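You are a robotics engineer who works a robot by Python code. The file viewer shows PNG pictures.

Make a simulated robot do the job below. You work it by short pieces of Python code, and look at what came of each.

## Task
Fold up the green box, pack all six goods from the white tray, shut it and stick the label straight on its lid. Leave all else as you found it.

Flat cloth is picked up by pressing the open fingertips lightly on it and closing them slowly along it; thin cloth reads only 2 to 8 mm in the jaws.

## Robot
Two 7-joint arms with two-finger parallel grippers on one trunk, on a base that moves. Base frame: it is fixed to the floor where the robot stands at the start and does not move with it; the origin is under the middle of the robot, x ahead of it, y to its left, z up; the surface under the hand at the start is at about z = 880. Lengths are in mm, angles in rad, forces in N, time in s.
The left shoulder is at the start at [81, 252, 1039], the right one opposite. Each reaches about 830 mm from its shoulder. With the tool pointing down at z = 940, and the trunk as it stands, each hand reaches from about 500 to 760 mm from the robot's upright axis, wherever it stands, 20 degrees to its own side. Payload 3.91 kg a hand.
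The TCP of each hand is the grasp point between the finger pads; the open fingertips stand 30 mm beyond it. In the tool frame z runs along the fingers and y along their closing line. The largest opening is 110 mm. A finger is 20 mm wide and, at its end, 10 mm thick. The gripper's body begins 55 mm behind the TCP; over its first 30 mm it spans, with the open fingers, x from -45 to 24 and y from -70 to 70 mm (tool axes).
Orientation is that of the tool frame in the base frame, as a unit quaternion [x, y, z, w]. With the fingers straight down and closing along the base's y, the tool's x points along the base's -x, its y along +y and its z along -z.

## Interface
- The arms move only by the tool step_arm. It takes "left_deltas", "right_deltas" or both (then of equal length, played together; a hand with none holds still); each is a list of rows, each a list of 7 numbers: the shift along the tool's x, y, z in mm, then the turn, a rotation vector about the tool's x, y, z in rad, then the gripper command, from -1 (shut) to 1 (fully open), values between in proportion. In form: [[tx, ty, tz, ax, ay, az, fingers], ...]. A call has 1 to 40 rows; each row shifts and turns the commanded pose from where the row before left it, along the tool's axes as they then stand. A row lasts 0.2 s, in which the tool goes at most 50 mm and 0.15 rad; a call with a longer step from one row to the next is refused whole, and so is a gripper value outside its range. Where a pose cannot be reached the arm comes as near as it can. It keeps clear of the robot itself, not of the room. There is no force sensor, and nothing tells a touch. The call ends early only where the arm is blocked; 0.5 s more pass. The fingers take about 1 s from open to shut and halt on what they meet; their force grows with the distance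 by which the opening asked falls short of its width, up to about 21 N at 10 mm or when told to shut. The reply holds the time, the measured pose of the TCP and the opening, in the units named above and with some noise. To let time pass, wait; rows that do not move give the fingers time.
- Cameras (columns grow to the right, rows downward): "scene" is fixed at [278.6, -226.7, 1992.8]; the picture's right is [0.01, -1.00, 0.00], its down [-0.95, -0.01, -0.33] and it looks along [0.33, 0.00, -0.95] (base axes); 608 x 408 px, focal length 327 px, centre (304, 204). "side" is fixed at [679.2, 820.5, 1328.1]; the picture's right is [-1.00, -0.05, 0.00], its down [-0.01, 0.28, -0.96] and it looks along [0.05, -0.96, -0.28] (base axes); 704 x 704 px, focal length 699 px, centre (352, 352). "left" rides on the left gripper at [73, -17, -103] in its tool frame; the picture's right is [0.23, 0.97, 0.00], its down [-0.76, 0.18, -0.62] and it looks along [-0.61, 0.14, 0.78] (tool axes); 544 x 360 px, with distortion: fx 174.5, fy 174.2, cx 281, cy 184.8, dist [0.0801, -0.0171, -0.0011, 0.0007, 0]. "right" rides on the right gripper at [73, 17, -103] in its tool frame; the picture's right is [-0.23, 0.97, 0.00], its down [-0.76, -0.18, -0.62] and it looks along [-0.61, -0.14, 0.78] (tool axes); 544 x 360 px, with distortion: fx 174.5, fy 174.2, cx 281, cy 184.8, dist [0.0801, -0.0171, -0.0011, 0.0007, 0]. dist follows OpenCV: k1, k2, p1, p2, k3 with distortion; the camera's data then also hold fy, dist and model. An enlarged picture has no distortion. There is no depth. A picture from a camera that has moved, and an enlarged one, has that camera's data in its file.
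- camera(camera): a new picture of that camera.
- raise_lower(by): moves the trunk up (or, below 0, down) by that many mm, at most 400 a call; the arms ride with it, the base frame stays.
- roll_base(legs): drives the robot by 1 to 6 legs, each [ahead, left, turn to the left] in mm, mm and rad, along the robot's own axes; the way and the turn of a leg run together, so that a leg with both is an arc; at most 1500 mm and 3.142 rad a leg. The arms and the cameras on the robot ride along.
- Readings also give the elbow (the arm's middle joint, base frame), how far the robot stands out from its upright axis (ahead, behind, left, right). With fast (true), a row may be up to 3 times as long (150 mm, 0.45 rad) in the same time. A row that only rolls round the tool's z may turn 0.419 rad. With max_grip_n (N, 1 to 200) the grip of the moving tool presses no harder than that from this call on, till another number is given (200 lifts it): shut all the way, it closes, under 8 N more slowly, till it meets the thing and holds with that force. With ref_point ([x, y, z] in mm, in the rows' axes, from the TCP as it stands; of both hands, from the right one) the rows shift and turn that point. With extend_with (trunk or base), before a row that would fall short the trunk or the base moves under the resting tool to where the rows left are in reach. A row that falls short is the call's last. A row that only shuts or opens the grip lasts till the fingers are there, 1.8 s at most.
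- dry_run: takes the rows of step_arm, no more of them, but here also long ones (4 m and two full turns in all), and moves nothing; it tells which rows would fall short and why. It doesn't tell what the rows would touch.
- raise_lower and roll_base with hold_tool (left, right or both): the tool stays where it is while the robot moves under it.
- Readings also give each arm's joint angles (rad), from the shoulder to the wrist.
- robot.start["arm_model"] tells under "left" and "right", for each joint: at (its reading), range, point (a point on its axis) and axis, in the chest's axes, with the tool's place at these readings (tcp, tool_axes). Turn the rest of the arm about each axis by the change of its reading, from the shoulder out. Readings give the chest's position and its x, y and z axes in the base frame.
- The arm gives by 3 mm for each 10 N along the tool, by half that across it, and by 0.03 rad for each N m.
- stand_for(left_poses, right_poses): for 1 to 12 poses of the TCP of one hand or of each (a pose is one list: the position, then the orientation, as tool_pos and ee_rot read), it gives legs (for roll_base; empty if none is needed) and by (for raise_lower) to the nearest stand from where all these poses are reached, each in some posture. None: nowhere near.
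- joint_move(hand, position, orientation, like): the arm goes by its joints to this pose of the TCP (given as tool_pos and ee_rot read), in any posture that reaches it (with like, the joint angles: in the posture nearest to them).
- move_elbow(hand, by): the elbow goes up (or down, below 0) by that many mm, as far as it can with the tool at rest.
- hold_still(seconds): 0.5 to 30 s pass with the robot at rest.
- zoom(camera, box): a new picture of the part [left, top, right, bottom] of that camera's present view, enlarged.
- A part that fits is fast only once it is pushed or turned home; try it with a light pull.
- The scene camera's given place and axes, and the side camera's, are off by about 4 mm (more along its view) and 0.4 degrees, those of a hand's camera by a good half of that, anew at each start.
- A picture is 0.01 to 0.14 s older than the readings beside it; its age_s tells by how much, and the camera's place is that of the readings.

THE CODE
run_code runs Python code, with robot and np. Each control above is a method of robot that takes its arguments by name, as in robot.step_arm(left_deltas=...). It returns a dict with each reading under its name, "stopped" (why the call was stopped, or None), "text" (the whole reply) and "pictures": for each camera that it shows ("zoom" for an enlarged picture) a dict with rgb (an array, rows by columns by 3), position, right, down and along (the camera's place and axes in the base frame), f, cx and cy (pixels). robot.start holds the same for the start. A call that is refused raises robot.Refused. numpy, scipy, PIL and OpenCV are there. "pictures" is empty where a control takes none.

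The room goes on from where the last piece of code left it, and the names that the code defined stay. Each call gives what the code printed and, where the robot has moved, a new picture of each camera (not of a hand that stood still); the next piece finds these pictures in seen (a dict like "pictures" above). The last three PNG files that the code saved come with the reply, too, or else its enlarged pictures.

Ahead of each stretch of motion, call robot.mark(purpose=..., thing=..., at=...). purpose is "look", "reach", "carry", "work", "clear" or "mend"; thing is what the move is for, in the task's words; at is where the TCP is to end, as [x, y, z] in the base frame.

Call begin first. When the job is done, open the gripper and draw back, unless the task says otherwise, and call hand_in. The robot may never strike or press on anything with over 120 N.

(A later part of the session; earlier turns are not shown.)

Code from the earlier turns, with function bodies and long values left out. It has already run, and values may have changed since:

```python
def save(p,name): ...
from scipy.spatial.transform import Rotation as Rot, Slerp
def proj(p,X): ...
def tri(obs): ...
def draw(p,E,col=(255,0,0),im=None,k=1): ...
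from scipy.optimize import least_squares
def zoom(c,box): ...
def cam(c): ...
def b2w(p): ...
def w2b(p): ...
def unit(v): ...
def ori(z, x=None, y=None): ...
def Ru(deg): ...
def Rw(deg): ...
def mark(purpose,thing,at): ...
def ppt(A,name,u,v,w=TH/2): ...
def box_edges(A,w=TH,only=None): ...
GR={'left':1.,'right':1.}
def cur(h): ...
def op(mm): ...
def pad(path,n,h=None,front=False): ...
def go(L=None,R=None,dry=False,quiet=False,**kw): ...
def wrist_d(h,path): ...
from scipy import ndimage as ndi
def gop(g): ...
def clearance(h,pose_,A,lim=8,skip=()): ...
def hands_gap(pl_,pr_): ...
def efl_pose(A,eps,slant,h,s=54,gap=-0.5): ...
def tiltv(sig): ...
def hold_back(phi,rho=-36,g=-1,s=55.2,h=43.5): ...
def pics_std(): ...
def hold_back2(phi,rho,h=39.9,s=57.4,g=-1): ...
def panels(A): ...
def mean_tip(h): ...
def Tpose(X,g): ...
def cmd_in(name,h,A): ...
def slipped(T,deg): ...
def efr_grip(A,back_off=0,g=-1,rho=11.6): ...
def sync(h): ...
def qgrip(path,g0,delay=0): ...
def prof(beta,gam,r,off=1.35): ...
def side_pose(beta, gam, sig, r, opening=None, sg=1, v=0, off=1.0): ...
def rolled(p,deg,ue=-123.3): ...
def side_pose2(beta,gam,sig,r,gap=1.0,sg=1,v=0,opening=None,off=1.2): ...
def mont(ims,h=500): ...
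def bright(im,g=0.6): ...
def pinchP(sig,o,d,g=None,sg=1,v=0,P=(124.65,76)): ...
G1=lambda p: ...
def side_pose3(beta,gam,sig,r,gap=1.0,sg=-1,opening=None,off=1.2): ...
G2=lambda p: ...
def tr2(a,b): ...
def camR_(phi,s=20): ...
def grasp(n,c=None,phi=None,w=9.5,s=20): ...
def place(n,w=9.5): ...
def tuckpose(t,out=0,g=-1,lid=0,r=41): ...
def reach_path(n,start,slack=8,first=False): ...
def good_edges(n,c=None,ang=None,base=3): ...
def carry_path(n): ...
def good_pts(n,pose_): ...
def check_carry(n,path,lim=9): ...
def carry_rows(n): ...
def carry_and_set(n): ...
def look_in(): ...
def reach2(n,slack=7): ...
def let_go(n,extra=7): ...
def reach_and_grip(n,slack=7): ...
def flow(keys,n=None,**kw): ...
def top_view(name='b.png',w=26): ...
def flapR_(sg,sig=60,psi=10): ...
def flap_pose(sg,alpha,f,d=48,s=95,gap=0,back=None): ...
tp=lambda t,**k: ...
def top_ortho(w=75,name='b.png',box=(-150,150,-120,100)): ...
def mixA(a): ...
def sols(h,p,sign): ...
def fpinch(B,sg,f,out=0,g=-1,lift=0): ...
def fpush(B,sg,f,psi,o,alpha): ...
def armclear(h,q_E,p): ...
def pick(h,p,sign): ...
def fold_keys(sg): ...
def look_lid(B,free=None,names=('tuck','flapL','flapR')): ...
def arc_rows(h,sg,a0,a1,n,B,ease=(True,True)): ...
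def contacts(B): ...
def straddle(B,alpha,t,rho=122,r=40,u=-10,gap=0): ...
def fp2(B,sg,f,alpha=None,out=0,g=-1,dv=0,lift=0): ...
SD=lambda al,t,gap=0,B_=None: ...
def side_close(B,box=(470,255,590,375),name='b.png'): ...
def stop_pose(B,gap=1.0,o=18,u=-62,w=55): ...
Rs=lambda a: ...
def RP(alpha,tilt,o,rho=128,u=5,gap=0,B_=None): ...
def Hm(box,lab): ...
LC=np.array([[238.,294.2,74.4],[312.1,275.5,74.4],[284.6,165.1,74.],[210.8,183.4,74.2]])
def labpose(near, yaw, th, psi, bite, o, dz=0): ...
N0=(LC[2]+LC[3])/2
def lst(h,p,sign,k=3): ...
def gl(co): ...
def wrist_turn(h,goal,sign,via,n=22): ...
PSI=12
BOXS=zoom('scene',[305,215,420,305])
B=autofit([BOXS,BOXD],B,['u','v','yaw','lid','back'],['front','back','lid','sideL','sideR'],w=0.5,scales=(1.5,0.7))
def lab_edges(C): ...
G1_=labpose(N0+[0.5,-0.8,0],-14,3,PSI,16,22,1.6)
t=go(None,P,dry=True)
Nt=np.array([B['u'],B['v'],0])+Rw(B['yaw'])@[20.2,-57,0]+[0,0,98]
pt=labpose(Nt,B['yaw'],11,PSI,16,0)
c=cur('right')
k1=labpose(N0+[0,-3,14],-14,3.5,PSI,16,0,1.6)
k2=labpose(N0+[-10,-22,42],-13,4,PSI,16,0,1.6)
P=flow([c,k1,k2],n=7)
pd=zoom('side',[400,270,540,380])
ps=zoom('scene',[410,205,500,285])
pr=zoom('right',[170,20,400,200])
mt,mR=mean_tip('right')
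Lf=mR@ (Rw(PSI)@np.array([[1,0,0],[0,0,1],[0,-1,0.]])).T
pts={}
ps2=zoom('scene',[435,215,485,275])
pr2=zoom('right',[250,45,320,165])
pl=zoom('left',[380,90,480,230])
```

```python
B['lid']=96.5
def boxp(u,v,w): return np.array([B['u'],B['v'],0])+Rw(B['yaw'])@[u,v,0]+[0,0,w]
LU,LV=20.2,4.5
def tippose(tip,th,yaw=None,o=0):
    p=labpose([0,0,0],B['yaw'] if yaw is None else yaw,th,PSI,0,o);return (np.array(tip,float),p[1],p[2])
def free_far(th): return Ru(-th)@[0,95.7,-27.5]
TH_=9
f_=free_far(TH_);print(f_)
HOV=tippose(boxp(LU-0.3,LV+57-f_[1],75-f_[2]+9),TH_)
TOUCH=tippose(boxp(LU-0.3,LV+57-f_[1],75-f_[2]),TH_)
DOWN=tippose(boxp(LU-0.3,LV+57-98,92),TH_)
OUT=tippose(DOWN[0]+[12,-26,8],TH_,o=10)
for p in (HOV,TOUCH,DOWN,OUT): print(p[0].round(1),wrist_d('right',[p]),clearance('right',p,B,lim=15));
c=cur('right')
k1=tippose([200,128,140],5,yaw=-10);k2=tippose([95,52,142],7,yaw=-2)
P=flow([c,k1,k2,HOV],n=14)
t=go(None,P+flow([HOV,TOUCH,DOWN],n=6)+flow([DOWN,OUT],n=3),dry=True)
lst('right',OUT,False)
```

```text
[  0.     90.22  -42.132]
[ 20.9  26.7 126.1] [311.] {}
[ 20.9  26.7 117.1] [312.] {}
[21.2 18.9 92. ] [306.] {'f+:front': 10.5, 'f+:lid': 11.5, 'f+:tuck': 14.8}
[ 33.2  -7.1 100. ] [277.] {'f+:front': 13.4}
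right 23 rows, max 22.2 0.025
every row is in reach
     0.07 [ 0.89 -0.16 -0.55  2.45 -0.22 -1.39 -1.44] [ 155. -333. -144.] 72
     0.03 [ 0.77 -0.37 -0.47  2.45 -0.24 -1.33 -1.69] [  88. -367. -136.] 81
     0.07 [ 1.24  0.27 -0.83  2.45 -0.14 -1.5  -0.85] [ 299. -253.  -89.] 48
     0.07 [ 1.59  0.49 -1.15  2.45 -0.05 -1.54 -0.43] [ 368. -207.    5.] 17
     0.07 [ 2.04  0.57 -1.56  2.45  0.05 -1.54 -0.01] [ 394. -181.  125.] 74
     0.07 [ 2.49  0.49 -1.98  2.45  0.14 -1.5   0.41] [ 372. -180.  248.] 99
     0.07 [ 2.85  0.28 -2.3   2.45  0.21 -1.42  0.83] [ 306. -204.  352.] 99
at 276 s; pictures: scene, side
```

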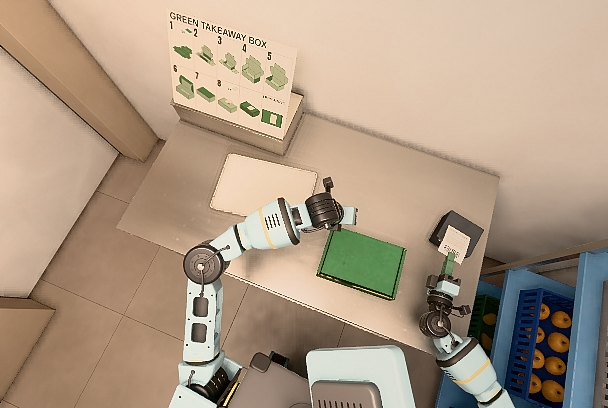

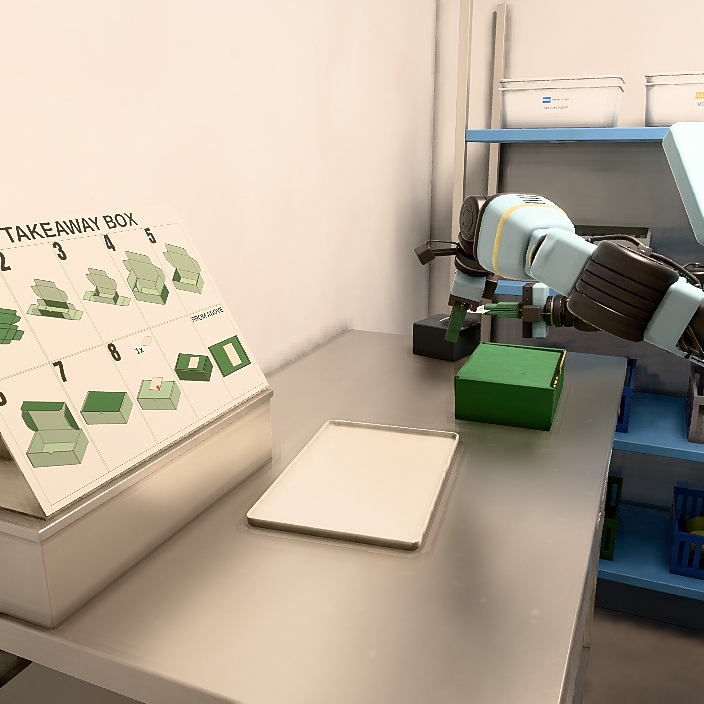

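```python
HOV=tippose(boxp(LU-0.3,LV+57-f_[1],75-f_[2]+13),TH_)
P=flow([cur('right'),k1,k2,HOV],n=14)
mark('carry','label',DOWN[0]-30*DOWN[1][:,2])
r=go(None,P)
def tgt(w=75): return np.array([boxp(LU+a,LV+b,w) for a,b in ((-38,57),(38,57),(38,-57),(-38,-57))])
ps=zoom('scene',[310,215,425,305]);save(draw(ps,lab_edges(tgt())+box_edges(B,0,['lid']),k=2),'a.png')
pd=zoom('side',[445,300,575,420]);save(pd['rgb'],'b.png')
pr=zoom('right',[170,20,400,200]);save(bright(draw(pr,[],k=2)),'c.png')
print(mean_tip('right'))
```

```text
["right joints allow a turn about the tool's z of: [4.014, -3.84]"]
left tip [-94.1 149.1 149.4] err [ 0.9 -0.9 -0.6] rot err [ 0.001 -0.005  0.005] open 43.5 q [ 2.61  0.45 -1.74  1.28 -1.25  1.28  1.12] elbow [-384. -125.  291.]
right tip [ 21.3  27.8 129.5] err [ 0.5  1.1 -0.7] rot err [ 0.006 -0.001 -0.004] open 0.3 q [ 2.2   0.54 -1.59  2.33  0.17 -1.45  0.04] elbow [ 384. -172.  168.]
(array([ 21.912,  27.968, 129.654]), array([[ 0.969,  0.008, -0.246],
       [ 0.244, -0.151,  0.958],
       [-0.03 , -0.989, -0.148]]))
at 279 s; pictures: scene, right, side, a.png, b.png, c.png
```

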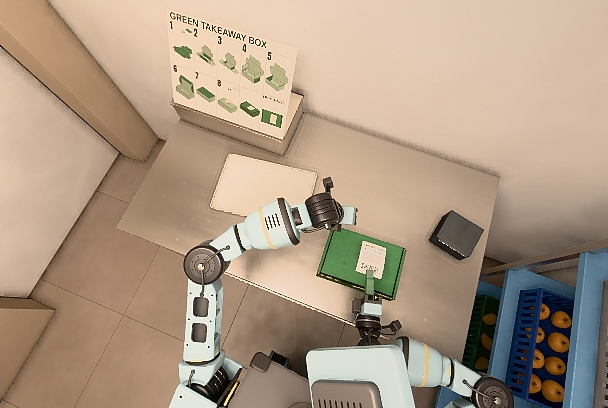

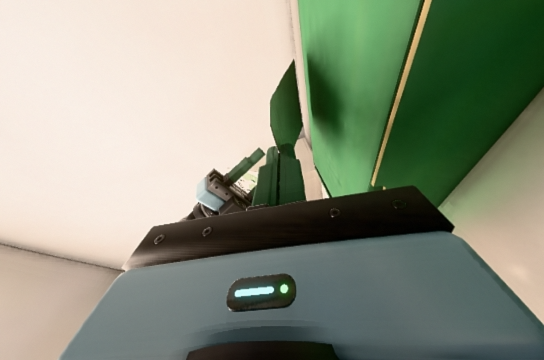

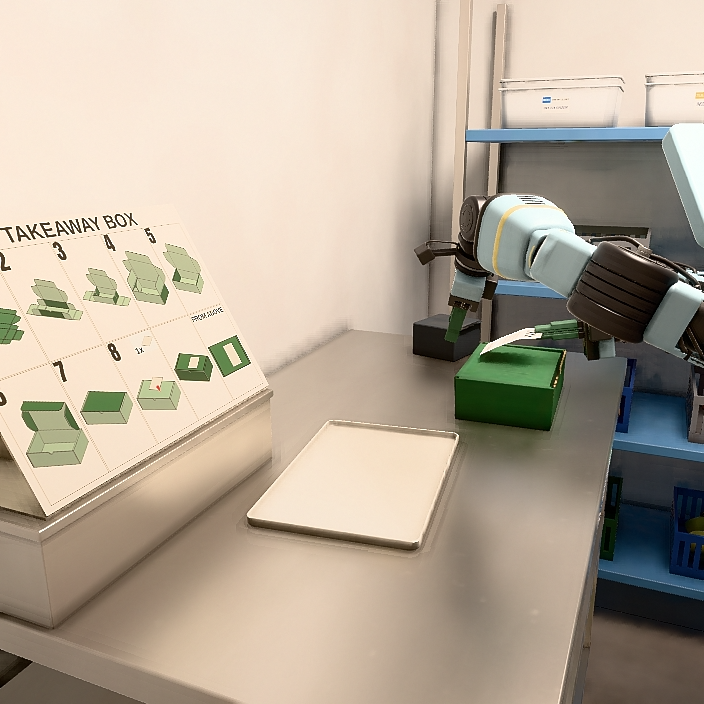

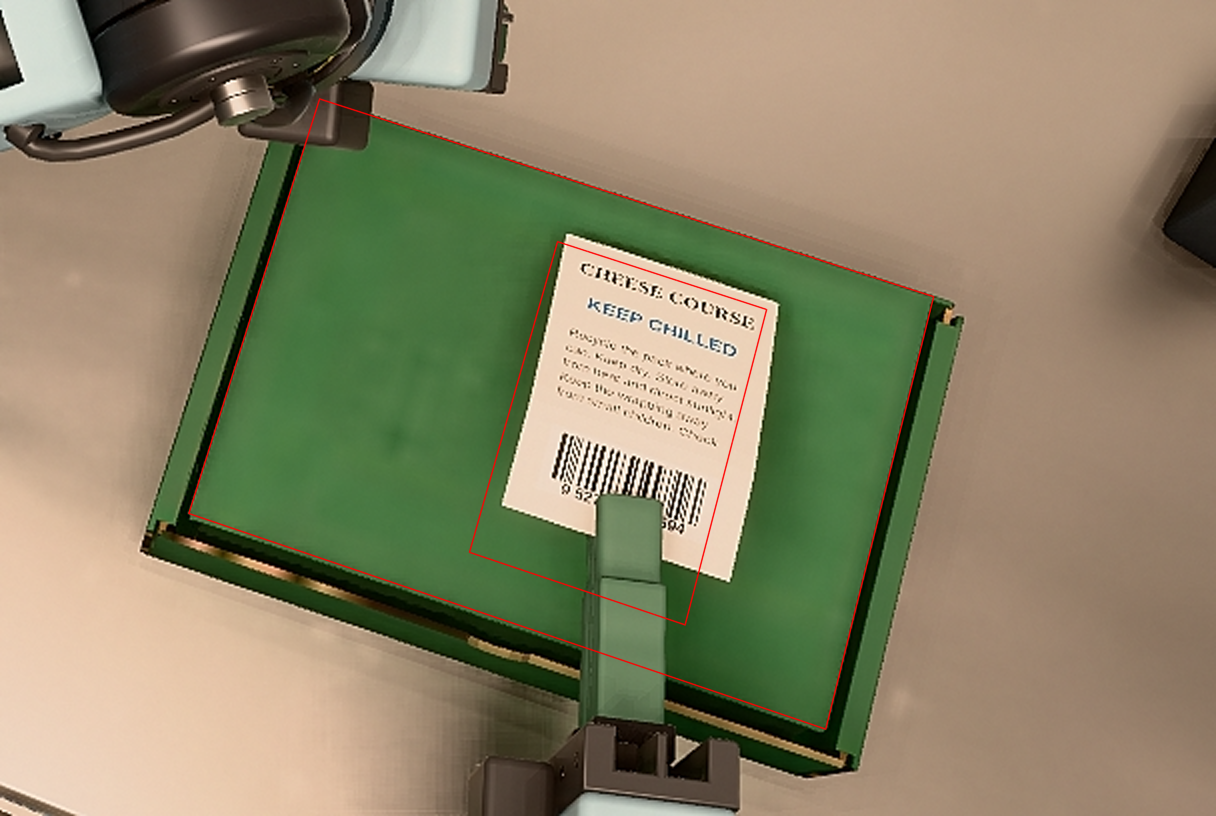

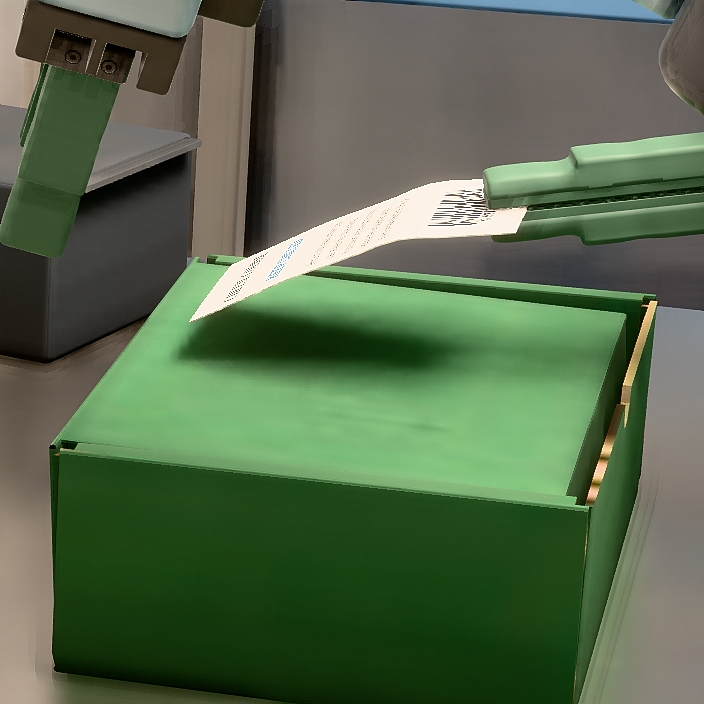

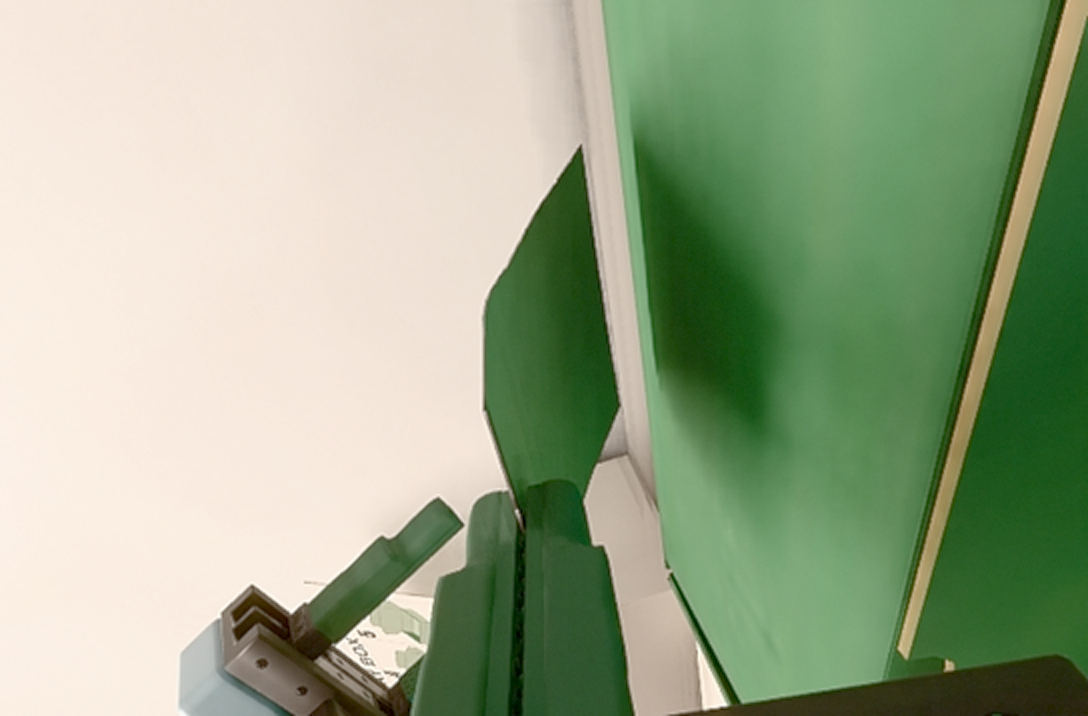

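```python
def inbox(X): return Rw(-B['yaw'])@(np.array(X)-[B['u'],B['v'],0])
Q={}
for nm,obs in (('FL',[(ps,567/2,234/2),(pd,190,321)]),('FR',[(ps,779/2,302/2),(pd,233,266)]),('NL',[(ps,502/2,505/2),(pd,519,233)]),('NR',[(ps,730/2,582/2),(pr,483/2,408/2)])):
    X,e=tri(obs);Q[nm]=inbox(w2b(X));print(nm,Q[nm].round(1),np.round(e,1))
def edge_line(p,a,b,zf,half=2.5,n=60):
    # subpixel edge between table-frame points a and b; returns points in box axes
    a=np.array(a,float);b=np.array(b,float);d=unit(b-a);nn=np.cross(d,[0,0,1]);g=p['rgb'].astype(float).sum(2);out=[]
    for s_ in np.linspace(0.08,0.92,n):
        offs=np.arange(-half,half,0.1);X=a+(b-a)*s_+offs[:,None]*nn;uv=proj(p,np.array([b2w(x) for x in X]))
        I=ndi.map_coordinates(g,[uv[:,1],uv[:,0]],order=3);dI=np.abs(np.gradient(ndi.gaussian_filter1d(I,3)));i=dI.argmax()
        out.append(inbox(X[i]))
    return np.array(out)
def slope(Pn,ax):
    x=Pn[:,ax];y=Pn[:,1-ax];r_=least_squares(lambda k:k[0]*x+k[1]-y,[0,np.median(y)],loss='cauchy',f_scale=0.2).x
    return round(float(np.degrees(np.arctan(r_[0]))*(1 if ax==0 else -1)),2),round(float(r_[1]),1)
for nm,a,b,ax in (('lid front',(-112,306.5),(112,306.5),0),('lid back',(-70,152),(112,152),0),('lid left',(-112.7,175),(-112.7,306),1),('lid right',(112.7,152),(112.7,306),1)):
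    print(nm,slope(edge_line(BOXS,ppt(B,'lid',*a,0),ppt(B,'lid',*b,0),None),ax))
toT=lambda q:boxp(*q)
print('label far',slope(edge_line(ps,toT(Q['FL']),toT(Q['FR']),None),0))
```

```text
FL [-16.5  61.2  89.6] [0.1 0.1]
FR [59.6 61.  89.3] [0.5 0.5]
NL [-17.1 -43.7 130.3] [0.4 0.4]
NR [ 59.8 -43.2 131.5] [0.9 0.9]
lid front (-0.01, -71.2)
lid back (-0.04, 84.9)
lid left (0.03, -112.8)
lid right (0.15, 112.7)
label far (-0.16, 61.7)
at 279 s; pictures: none, as the robot has not moved
```

```python
dl=Rw(B['yaw'])@[-1.2,0,0]
TOUCH=tippose(HOV[0]+dl+[0,0,-14.7],TH_,yaw=B['yaw']+0.1)
DOWN=tippose(TOUCH[0]+Rw(B['yaw'])@[0,-7.3,0]+[0,0,92.5-TOUCH[0][2]],TH_,yaw=B['yaw']+0.1)
MID=tippose((TOUCH[0]+DOWN[0])/2+Rw(B['yaw'])@[0,-1.0,0],TH_,yaw=B['yaw']+0.1)
def LP(v,w,beta=8,o=44,u=LU):
    b=np.radians(beta);Y=Rw(B['yaw']);return boxp(u,v,w),ori(Y@[0,np.sin(b),-np.cos(b)],x=Y@[0,1,0]),(GR['left'] if abs(gop(GR['left'])-o)<3 else op(o))
LH=LP(50,104)
l=cur('left');lm=((l[0]+LH[0])/2+[8,4,14],Rot.from_matrix([l[1],LH[1]]).mean().as_matrix(),l[2])
PL=flow([l,lm,LH],n=12);PR=flow([cur('right'),TOUCH,MID,DOWN],n=9);PR=pad(PR,12)
print(wrist_d('left',[LH,LP(50,73)]),pick('left',LH,True),[hands_gap(a,b) for a,b in zip(PL,PR)],hands_gap(LP(50,73),DOWN))
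t=go(PL,PR,dry=True)
if 'every row' in t:
    mark('work','label (lay it on the lid)',DOWN[0]-30*DOWN[1][:,2])
    r=go(PL,PR)
    ps=zoom('scene',[310,215,425,305]);save(draw(ps,lab_edges(tgt())+box_edges(B,0,['lid']),k=2),'a.png')
    pd=zoom('side',[445,300,575,420]);save(draw(pd,lab_edges(tgt())),'b.png')
    pl=cam('left');pr=cam('right');save(np.concatenate([draw(pl,lab_edges(tgt())),draw(pr,[])],1),'c.png')
```

```text
[602. 594.] (np.float64(0.37), array([ 2.51, -0.02, -1.67,  0.9 , -1.35,  1.63,  1.04]), array([-223., -110.,  271.]), 209) [139.0, 132.0, 124.0, 117.0, 113.0, 108.0, 103.0, 97.0, 90.0, 82.0, 77.0, 75.0] 56.0
left 12 rows, max 14.3 0.04
right 12 rows, max 5.5 0.001
every row is in reach
["left joints allow a turn about the tool's z of: [4.014, -2.094]", "right joints allow a turn about the tool's z of: [4.189, -4.014]"]
left tip [ 19.2 104.5 101.2] err [ 1.5 -0.8 -2.8] rot err [0.006 0.001 0.004] open 43.5 q [ 2.56 -0.04 -1.8   0.91 -1.23  1.57  1.04] elbow [-221. -117.  286.]
right tip [20.1 18.8 91.7] err [ 0.1 -0.6 -0.8] rot err [ 0.006 -0.001 -0.006] open 0.3 q [ 2.12  0.53 -1.67  2.34  0.04 -1.47  0.08] elbow [ 382. -173.  147.]
at 282 s; pictures: scene, right, left, side, a.png, b.png, c.png
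```

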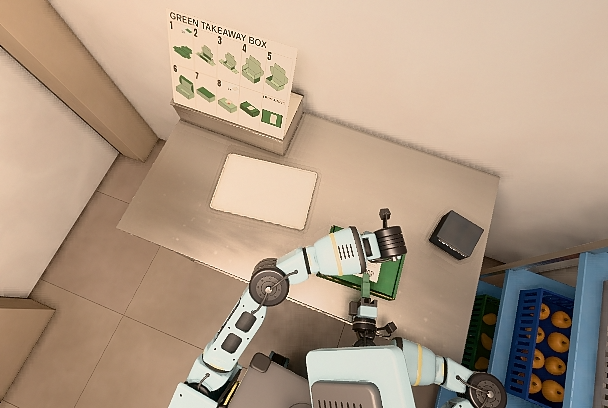

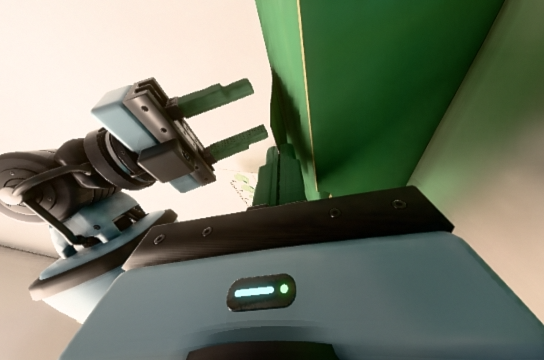

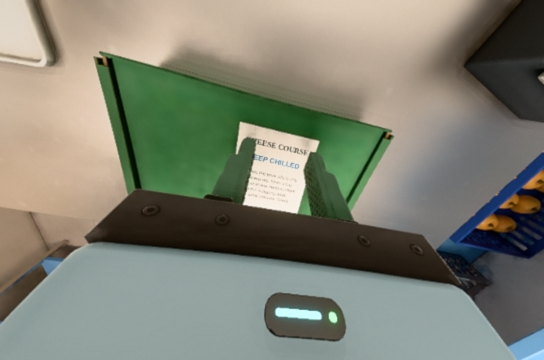

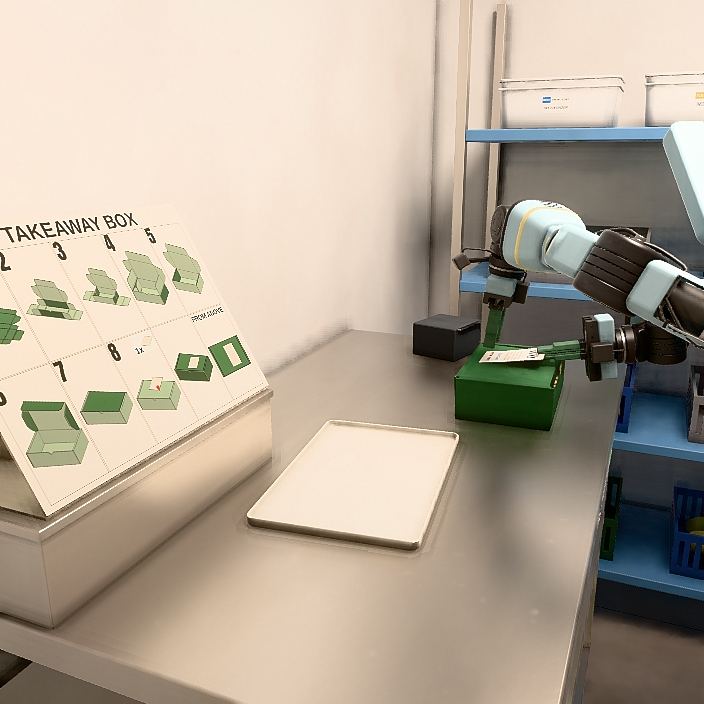

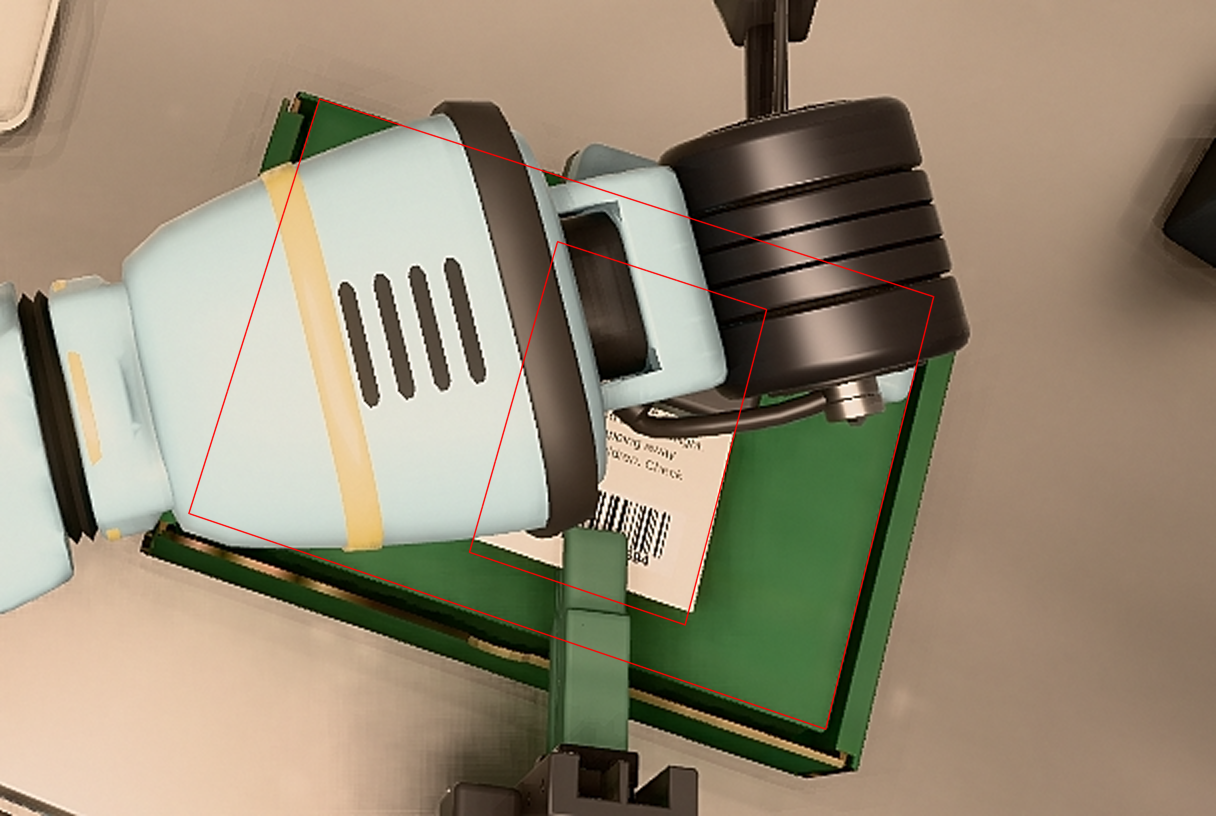

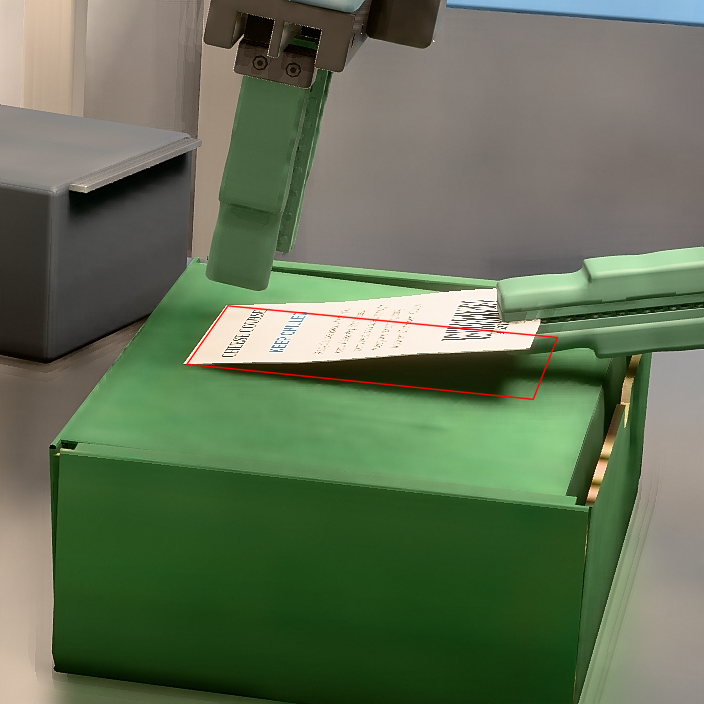

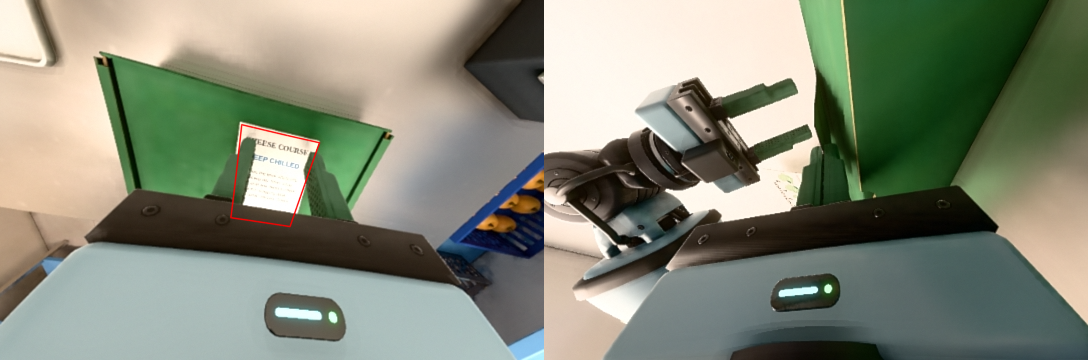

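```python
eL=mean_tip('left')[0]-cur('left')[0];print(eL)
def LPc(v,w,**kw):
    p=LP(v,w,**kw);return (p[0]-eL,p[1],p[2])
P1_=LPc(50,72.3)
PL=flow([cur('left'),LPc(50,82),P1_],n=6)+[P1_]*2
c=cur('right');D2=(c[0]+Rw(B['yaw'])@[0,0.7,-1.2],c[1],c[2])
PR=pad(flow([c,D2],n=3),6,'right',front=True)
mark('work','label (press its far end on)',P1_[0]-30*P1_[1][:,2])
r=go(PL,PR)
print(mean_tip('left')[0]-P1_[0]-eL)
pd=zoom('side',[445,300,575,420]);save(draw(pd,lab_edges(tgt())),'b.png')
pl=zoom('left',[170,70,390,216]);save(draw(pl,lab_edges(tgt()),k=2),'a.png')
```

```text
[ 1.615 -0.572 -2.042]
["left joints allow a turn about the tool's z of: [4.014, -1.92]", "right joints allow a turn about the tool's z of: [4.189, -4.014]"]
left tip [ 16.4 104.1  77.2] err [ 0.3 -1.8  2.9] rot err [ 0.006 -0.001  0.006] open 43.5 q [ 2.53 -0.01 -1.81  0.98 -1.26  1.52  1.08] elbow [-229. -109.  277.]
right tip [19.8 19.6 91.4] err [-0.2 -0.4  0.1] rot err [ 0.006 -0.001 -0.006] open 0.3 q [ 2.11  0.53 -1.67  2.33  0.03 -1.46  0.08] elbow [ 383. -174.  146.]
[-1.167 -0.36   4.594]
at 284 s; pictures: scene, left, side, b.png, a.png
```

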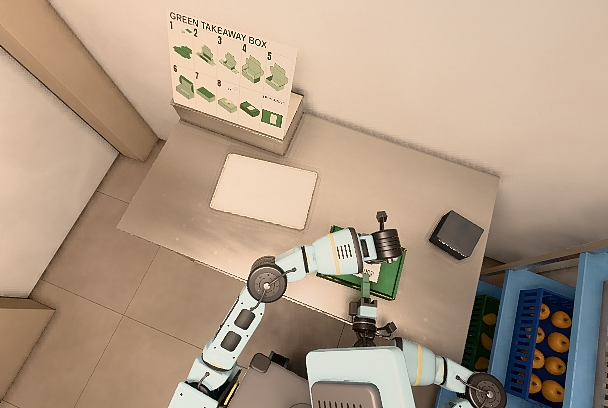

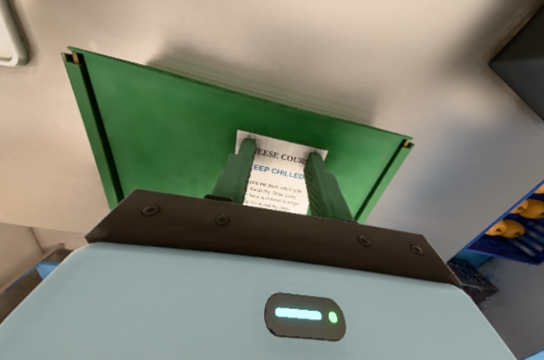

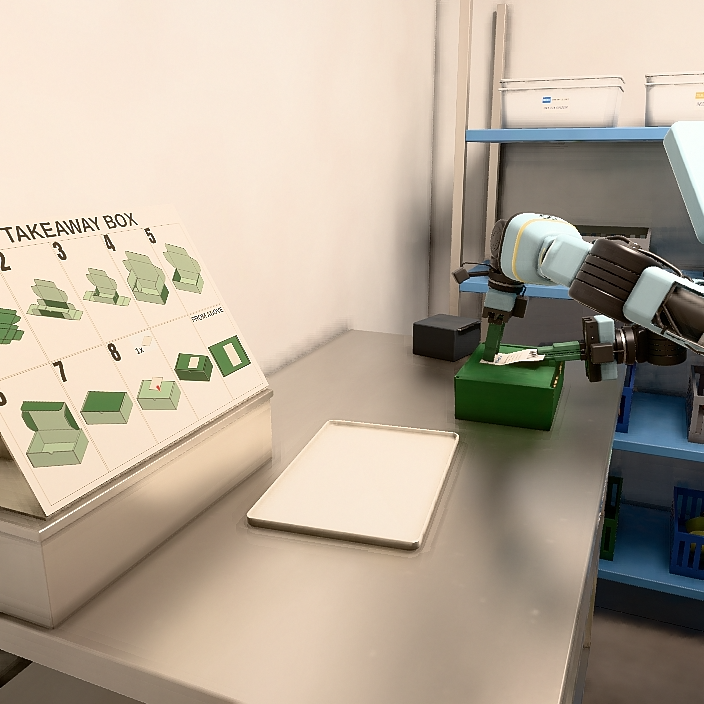

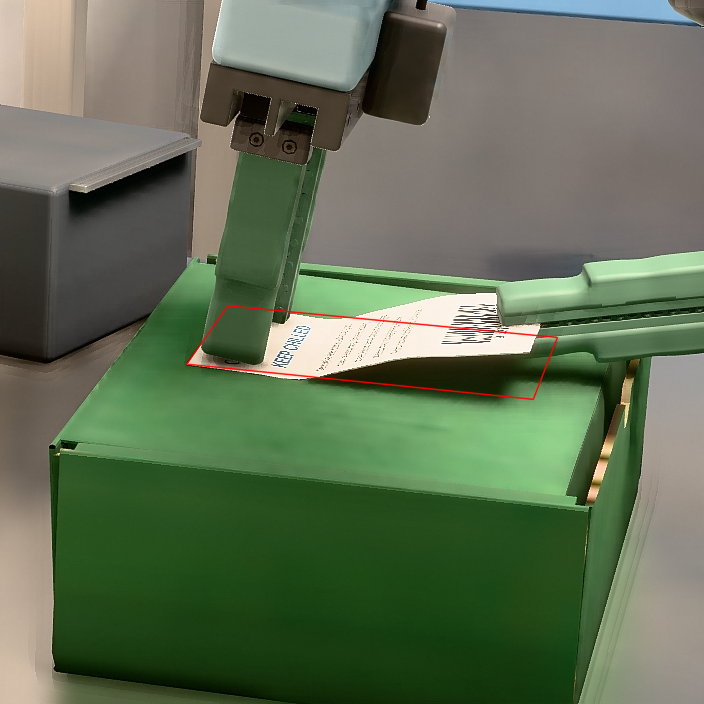

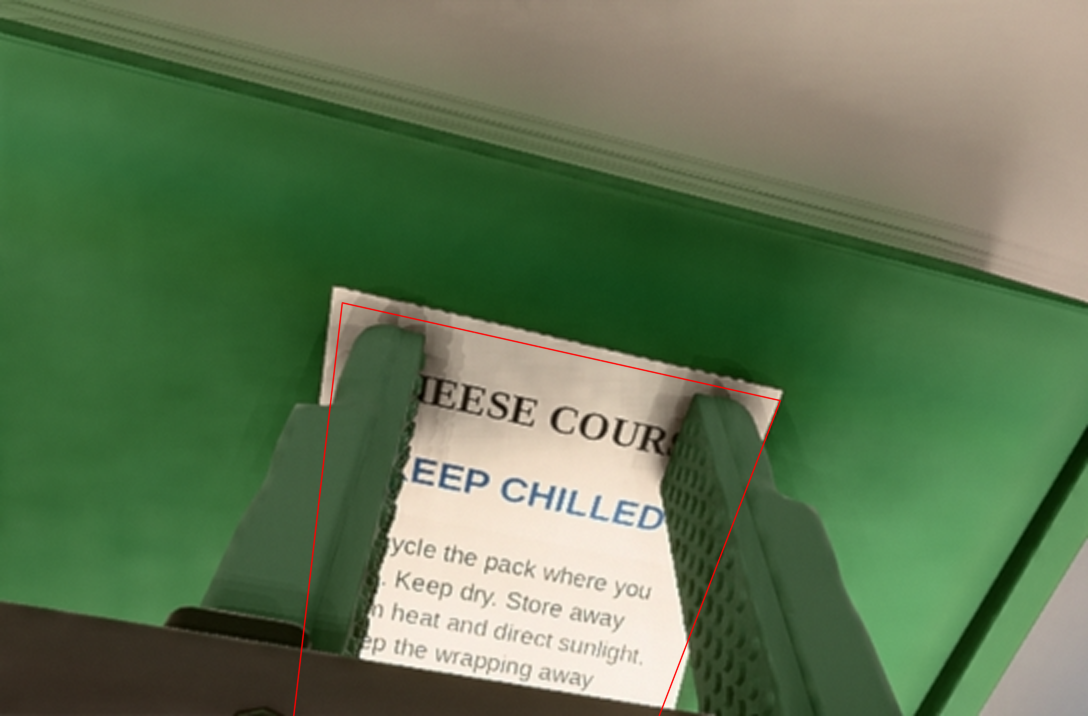

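```python
c=cur('right');g10=op(10)
o1=(c[0]+[0,0,3.5],c[1],g10);OUT=(c[0]+[11,-25,7],c[1],g10)
PR=[(c[0]+[0,0,1],c[1],g10),o1,o1]+flow([o1,OUT],n=5)
print([clearance('right',p,B,lim=9) for p in PR])
t=go([cur('left')],PR,dry=True)
if 'every row' in t:
    mark('clear','label',OUT[0]-30*OUT[1][:,2])
    r=go([cur('left')],PR)
    pd=zoom('side',[445,300,575,420]);save(draw(pd,lab_edges(tgt())),'b.png')
    ps=zoom('scene',[310,215,425,305]);save(draw(ps,lab_edges(tgt(72)),k=2),'a.png')
```

```text
[{'f+:front': 5.9, 'f+:lid': 6.8}, {'f+:front': 8.4}, {'f+:front': 8.4}, {'f+:front': 8.4}, {'f+:front': 8.2}, {'f+:front': 8.4}, {}, {}]
left 8 rows, max 0.0 0.0
right 8 rows, max 8.6 0.0
every row is in reach
["left joints allow a turn about the tool's z of: [4.014, -1.92]", "right joints allow a turn about the tool's z of: [4.189, -4.014]"]
left tip [ 16.4 104.2  77.1] err [ 0.3 -1.7  2.8] rot err [ 0.006 -0.001  0.006] open 43.5 q [ 2.53 -0.01 -1.81  0.97 -1.26  1.52  1.08] elbow [-229. -109.  277.]
right tip [30.8 -3.  97.6] err [-0.2  2.  -0.7] rot err [ 0.006 -0.001 -0.006] open 10.2 q [ 2.11  0.56 -1.66  2.43  0.04 -1.52  0.07] elbow [ 397. -181.  147.]
at 286 s; pictures: scene, right, side, b.png, a.png
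```

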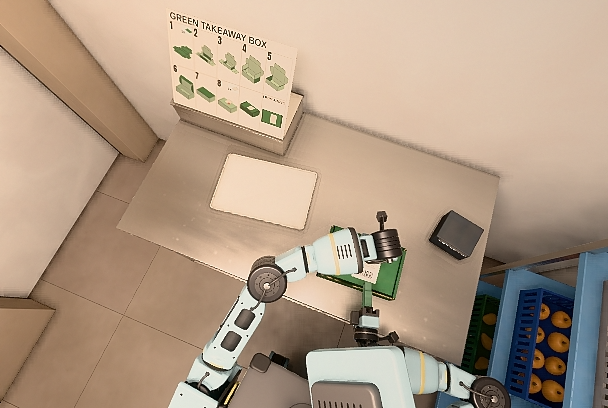

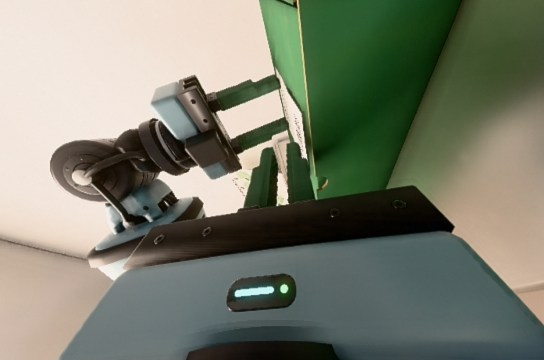

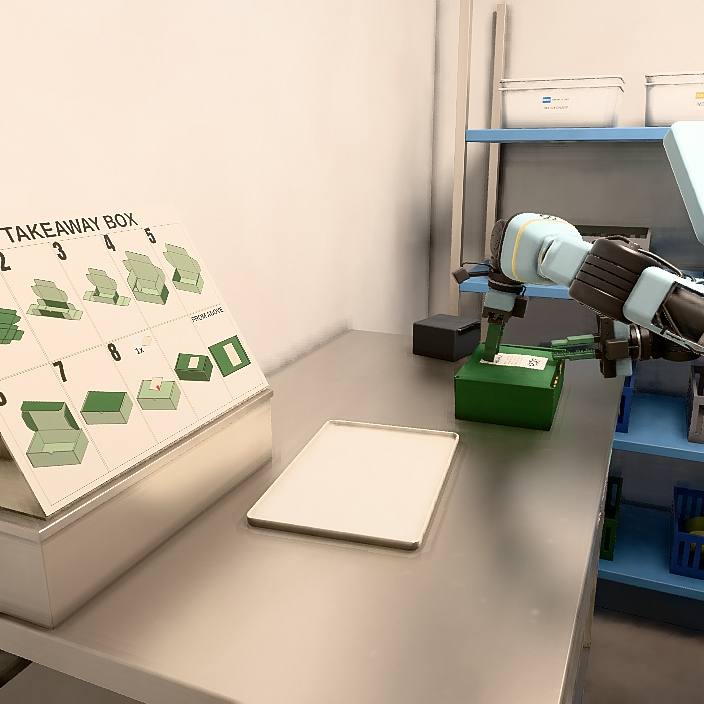

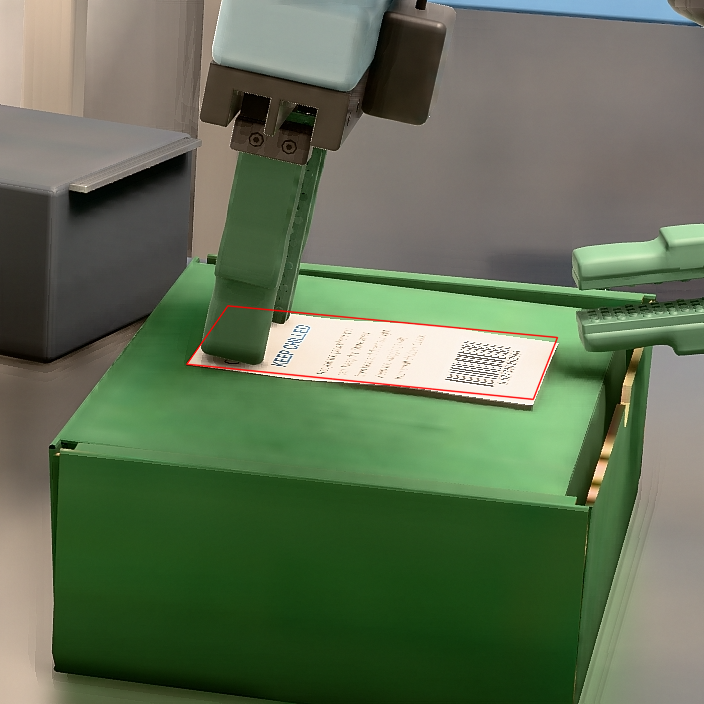

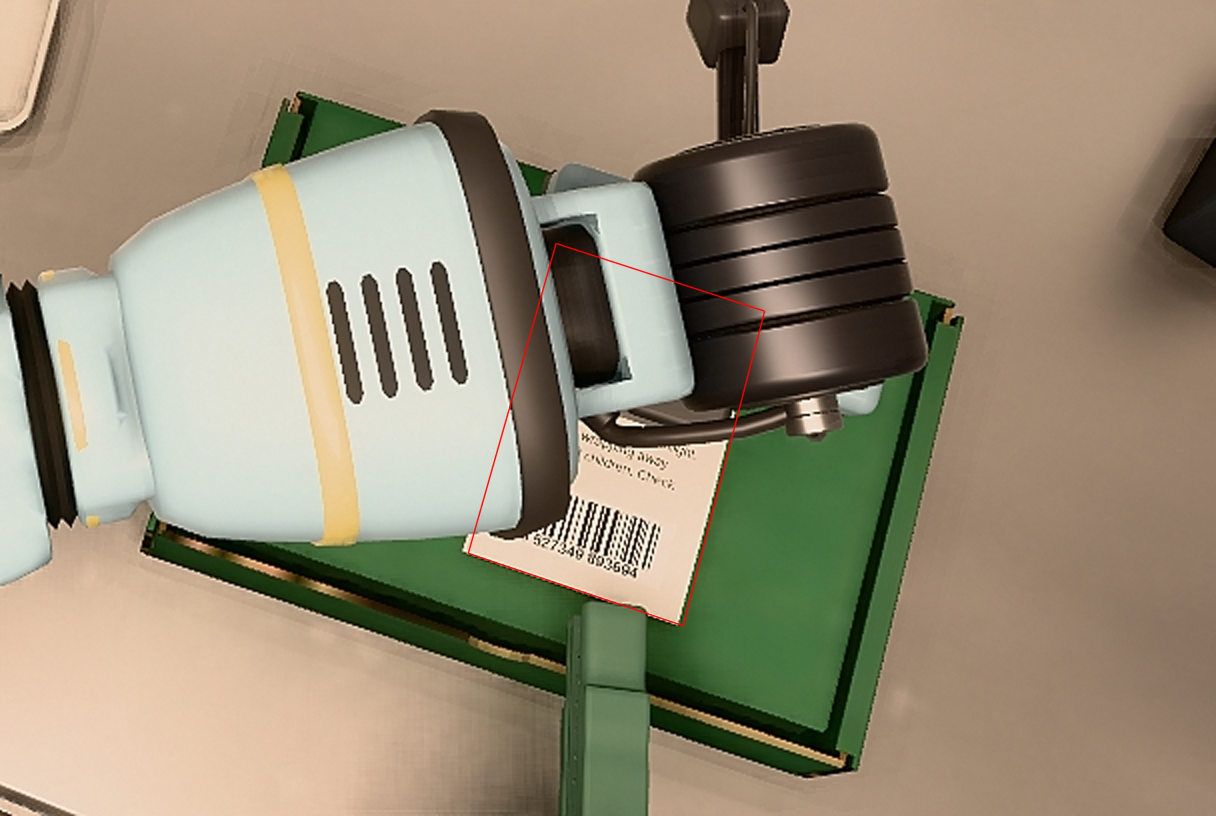

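```python
def hop(a,b,lift=13):
    m=((a[0]+b[0])/2+[0,0,lift+3],b[1],b[2])
    return flow([a,(a[0]*0.88+b[0]*0.12+[0,0,lift-1],a[1],a[2]),m,(a[0]*0.05+b[0]*0.95+[0,0,lift-3],b[1],b[2]),b],n=7)+[b]*2
Pm=LPc(12.5,71.0);Pn=LPc(-27,69.6)
PL=hop(cur('left'),Pm)+hop(Pm,Pn)
c=cur('right')
def rp_(tip,pitch,yaw,o):
    R_=Rw(yaw)@Ru(-pitch);return np.array(tip,float),ori(R_@[0,1,0],x=R_@[1,0,0]),op(o)
RREST=rp_([255,5,200],55,8,110)
PR=flow([c,rp_([72,2,122],21,14,16),rp_([160,10,162],40,12,55),RREST],n=14);PR=qgrip(PR,GR['right']);PR=pad(PR,len(PL))
print([hands_gap(a,b) for a,b in zip(PL,PR)]);print([clearance('right',p,B,lim=15) for p in PR[:8]]);print(wrist_d('right',PR))
for p in PL: print(inbox(p[0]+eL).round(1),end=' ')
t=go(PL,PR,dry=True)
```

```text
[65.0, 63.0, 51.0, 43.0, 29.0, 29.0, 44.0, 62.0, 82.0, 101.0, 121.0, 139.0, 149.0, 156.0, 156.0, 155.0, 155.0, 155.0]
[{'f+:front': 15.0}, {}, {}, {}, {}, {}, {}, {}]
[277. 276. 278. 283. 291. 302. 316. 331. 346. 360. 376. 392. 404. 409. 409. 409. 409. 409.]
[20.2 49.3 76.8] [20.2 46.  83.8] [20.2 36.4 87.2] [20.2 24.9 86.7] [20.2 15.  81.9] [20.2 12.8 75.4] [20.2 12.5 71. ] [20.2 12.5 71. ] [20.2 12.5 71. ] [20.2 11.7 75.6] [20.2  8.1 82.6] [20.2 -2.  85.9] [ 20.2 -13.8  85.4] [ 20.2 -24.2  80.7] [ 20.2 -26.6  74.1] [ 20.2 -27.   69.6] [ 20.2 -27.   69.6] [ 20.2 -27.   69.6] left 18 rows, max 11.9 0.0
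right 18 rows, max 22.7 0.073
every row is in reach
at 286 s; pictures: scene, side
```

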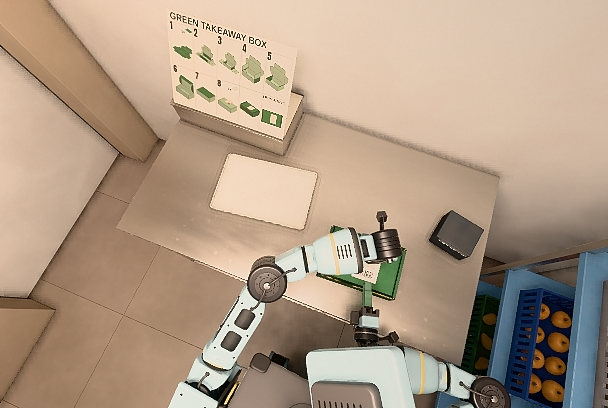

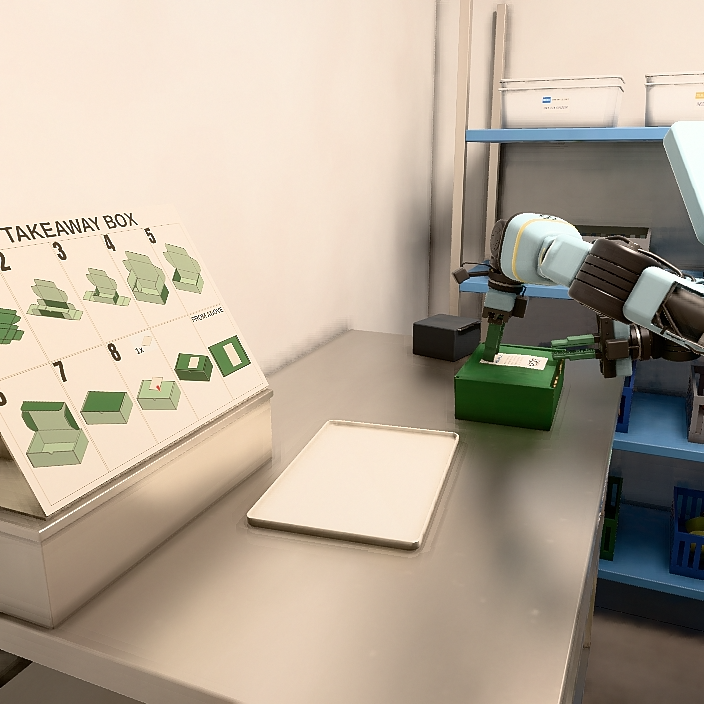

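```python
PLa=[cur('left')]*4+hop(cur('left'),Pm)+[Pm];PRa=PR[:14]
print([hands_gap(a,b) for a,b in zip(PLa,PRa)])
t=go(PLa,PRa,dry=True)
if 'every row' in t:
    mark('work','label (press its middle on)',Pm[0]-30*Pm[1][:,2])
    r=go(PLa,PRa)
    print(mean_tip('left')[0]-Pm[0]-eL)
    pd=zoom('side',[445,300,575,420]);save(draw(pd,lab_edges(tgt())),'b.png')
    pl=zoom('left',[170,50,390,196]);save(draw(pl,lab_edges(tgt()),k=2),'a.png')
```

```text
[63.0, 59.0, 54.0, 54.0, 58.0, 57.0, 56.0, 65.0, 82.0, 101.0, 122.0, 143.0, 159.0, 166.0]
left 14 rows, max 11.5 0.0
right 14 rows, max 22.7 0.073
every row is in reach
["left joints allow a turn about the tool's z of: [4.189, -2.094]", "right joints allow a turn about the tool's z of: [3.665, -2.094]"]
left tip [18.4 68.5 74.9] err [ 0.7 -0.   1.9] rot err [ 0.002 -0.     0.008] open 43.5 q [ 2.58  0.05 -1.83  1.18 -1.22  1.48  1.2 ] elbow [-248. -111.  291.]
right tip [252.8   4.5 199.4] err [-2.2 -0.5 -0.6] rot err [-0.     0.003 -0.004] open 109.8 q [ 2.56  0.98 -1.36  1.95  1.56 -1.55 -0.8 ] elbow [ 490. -292.  248.]
[-1.239  0.476  4.331]
at 289 s; pictures: scene, right, left, side, b.png, a.png
```

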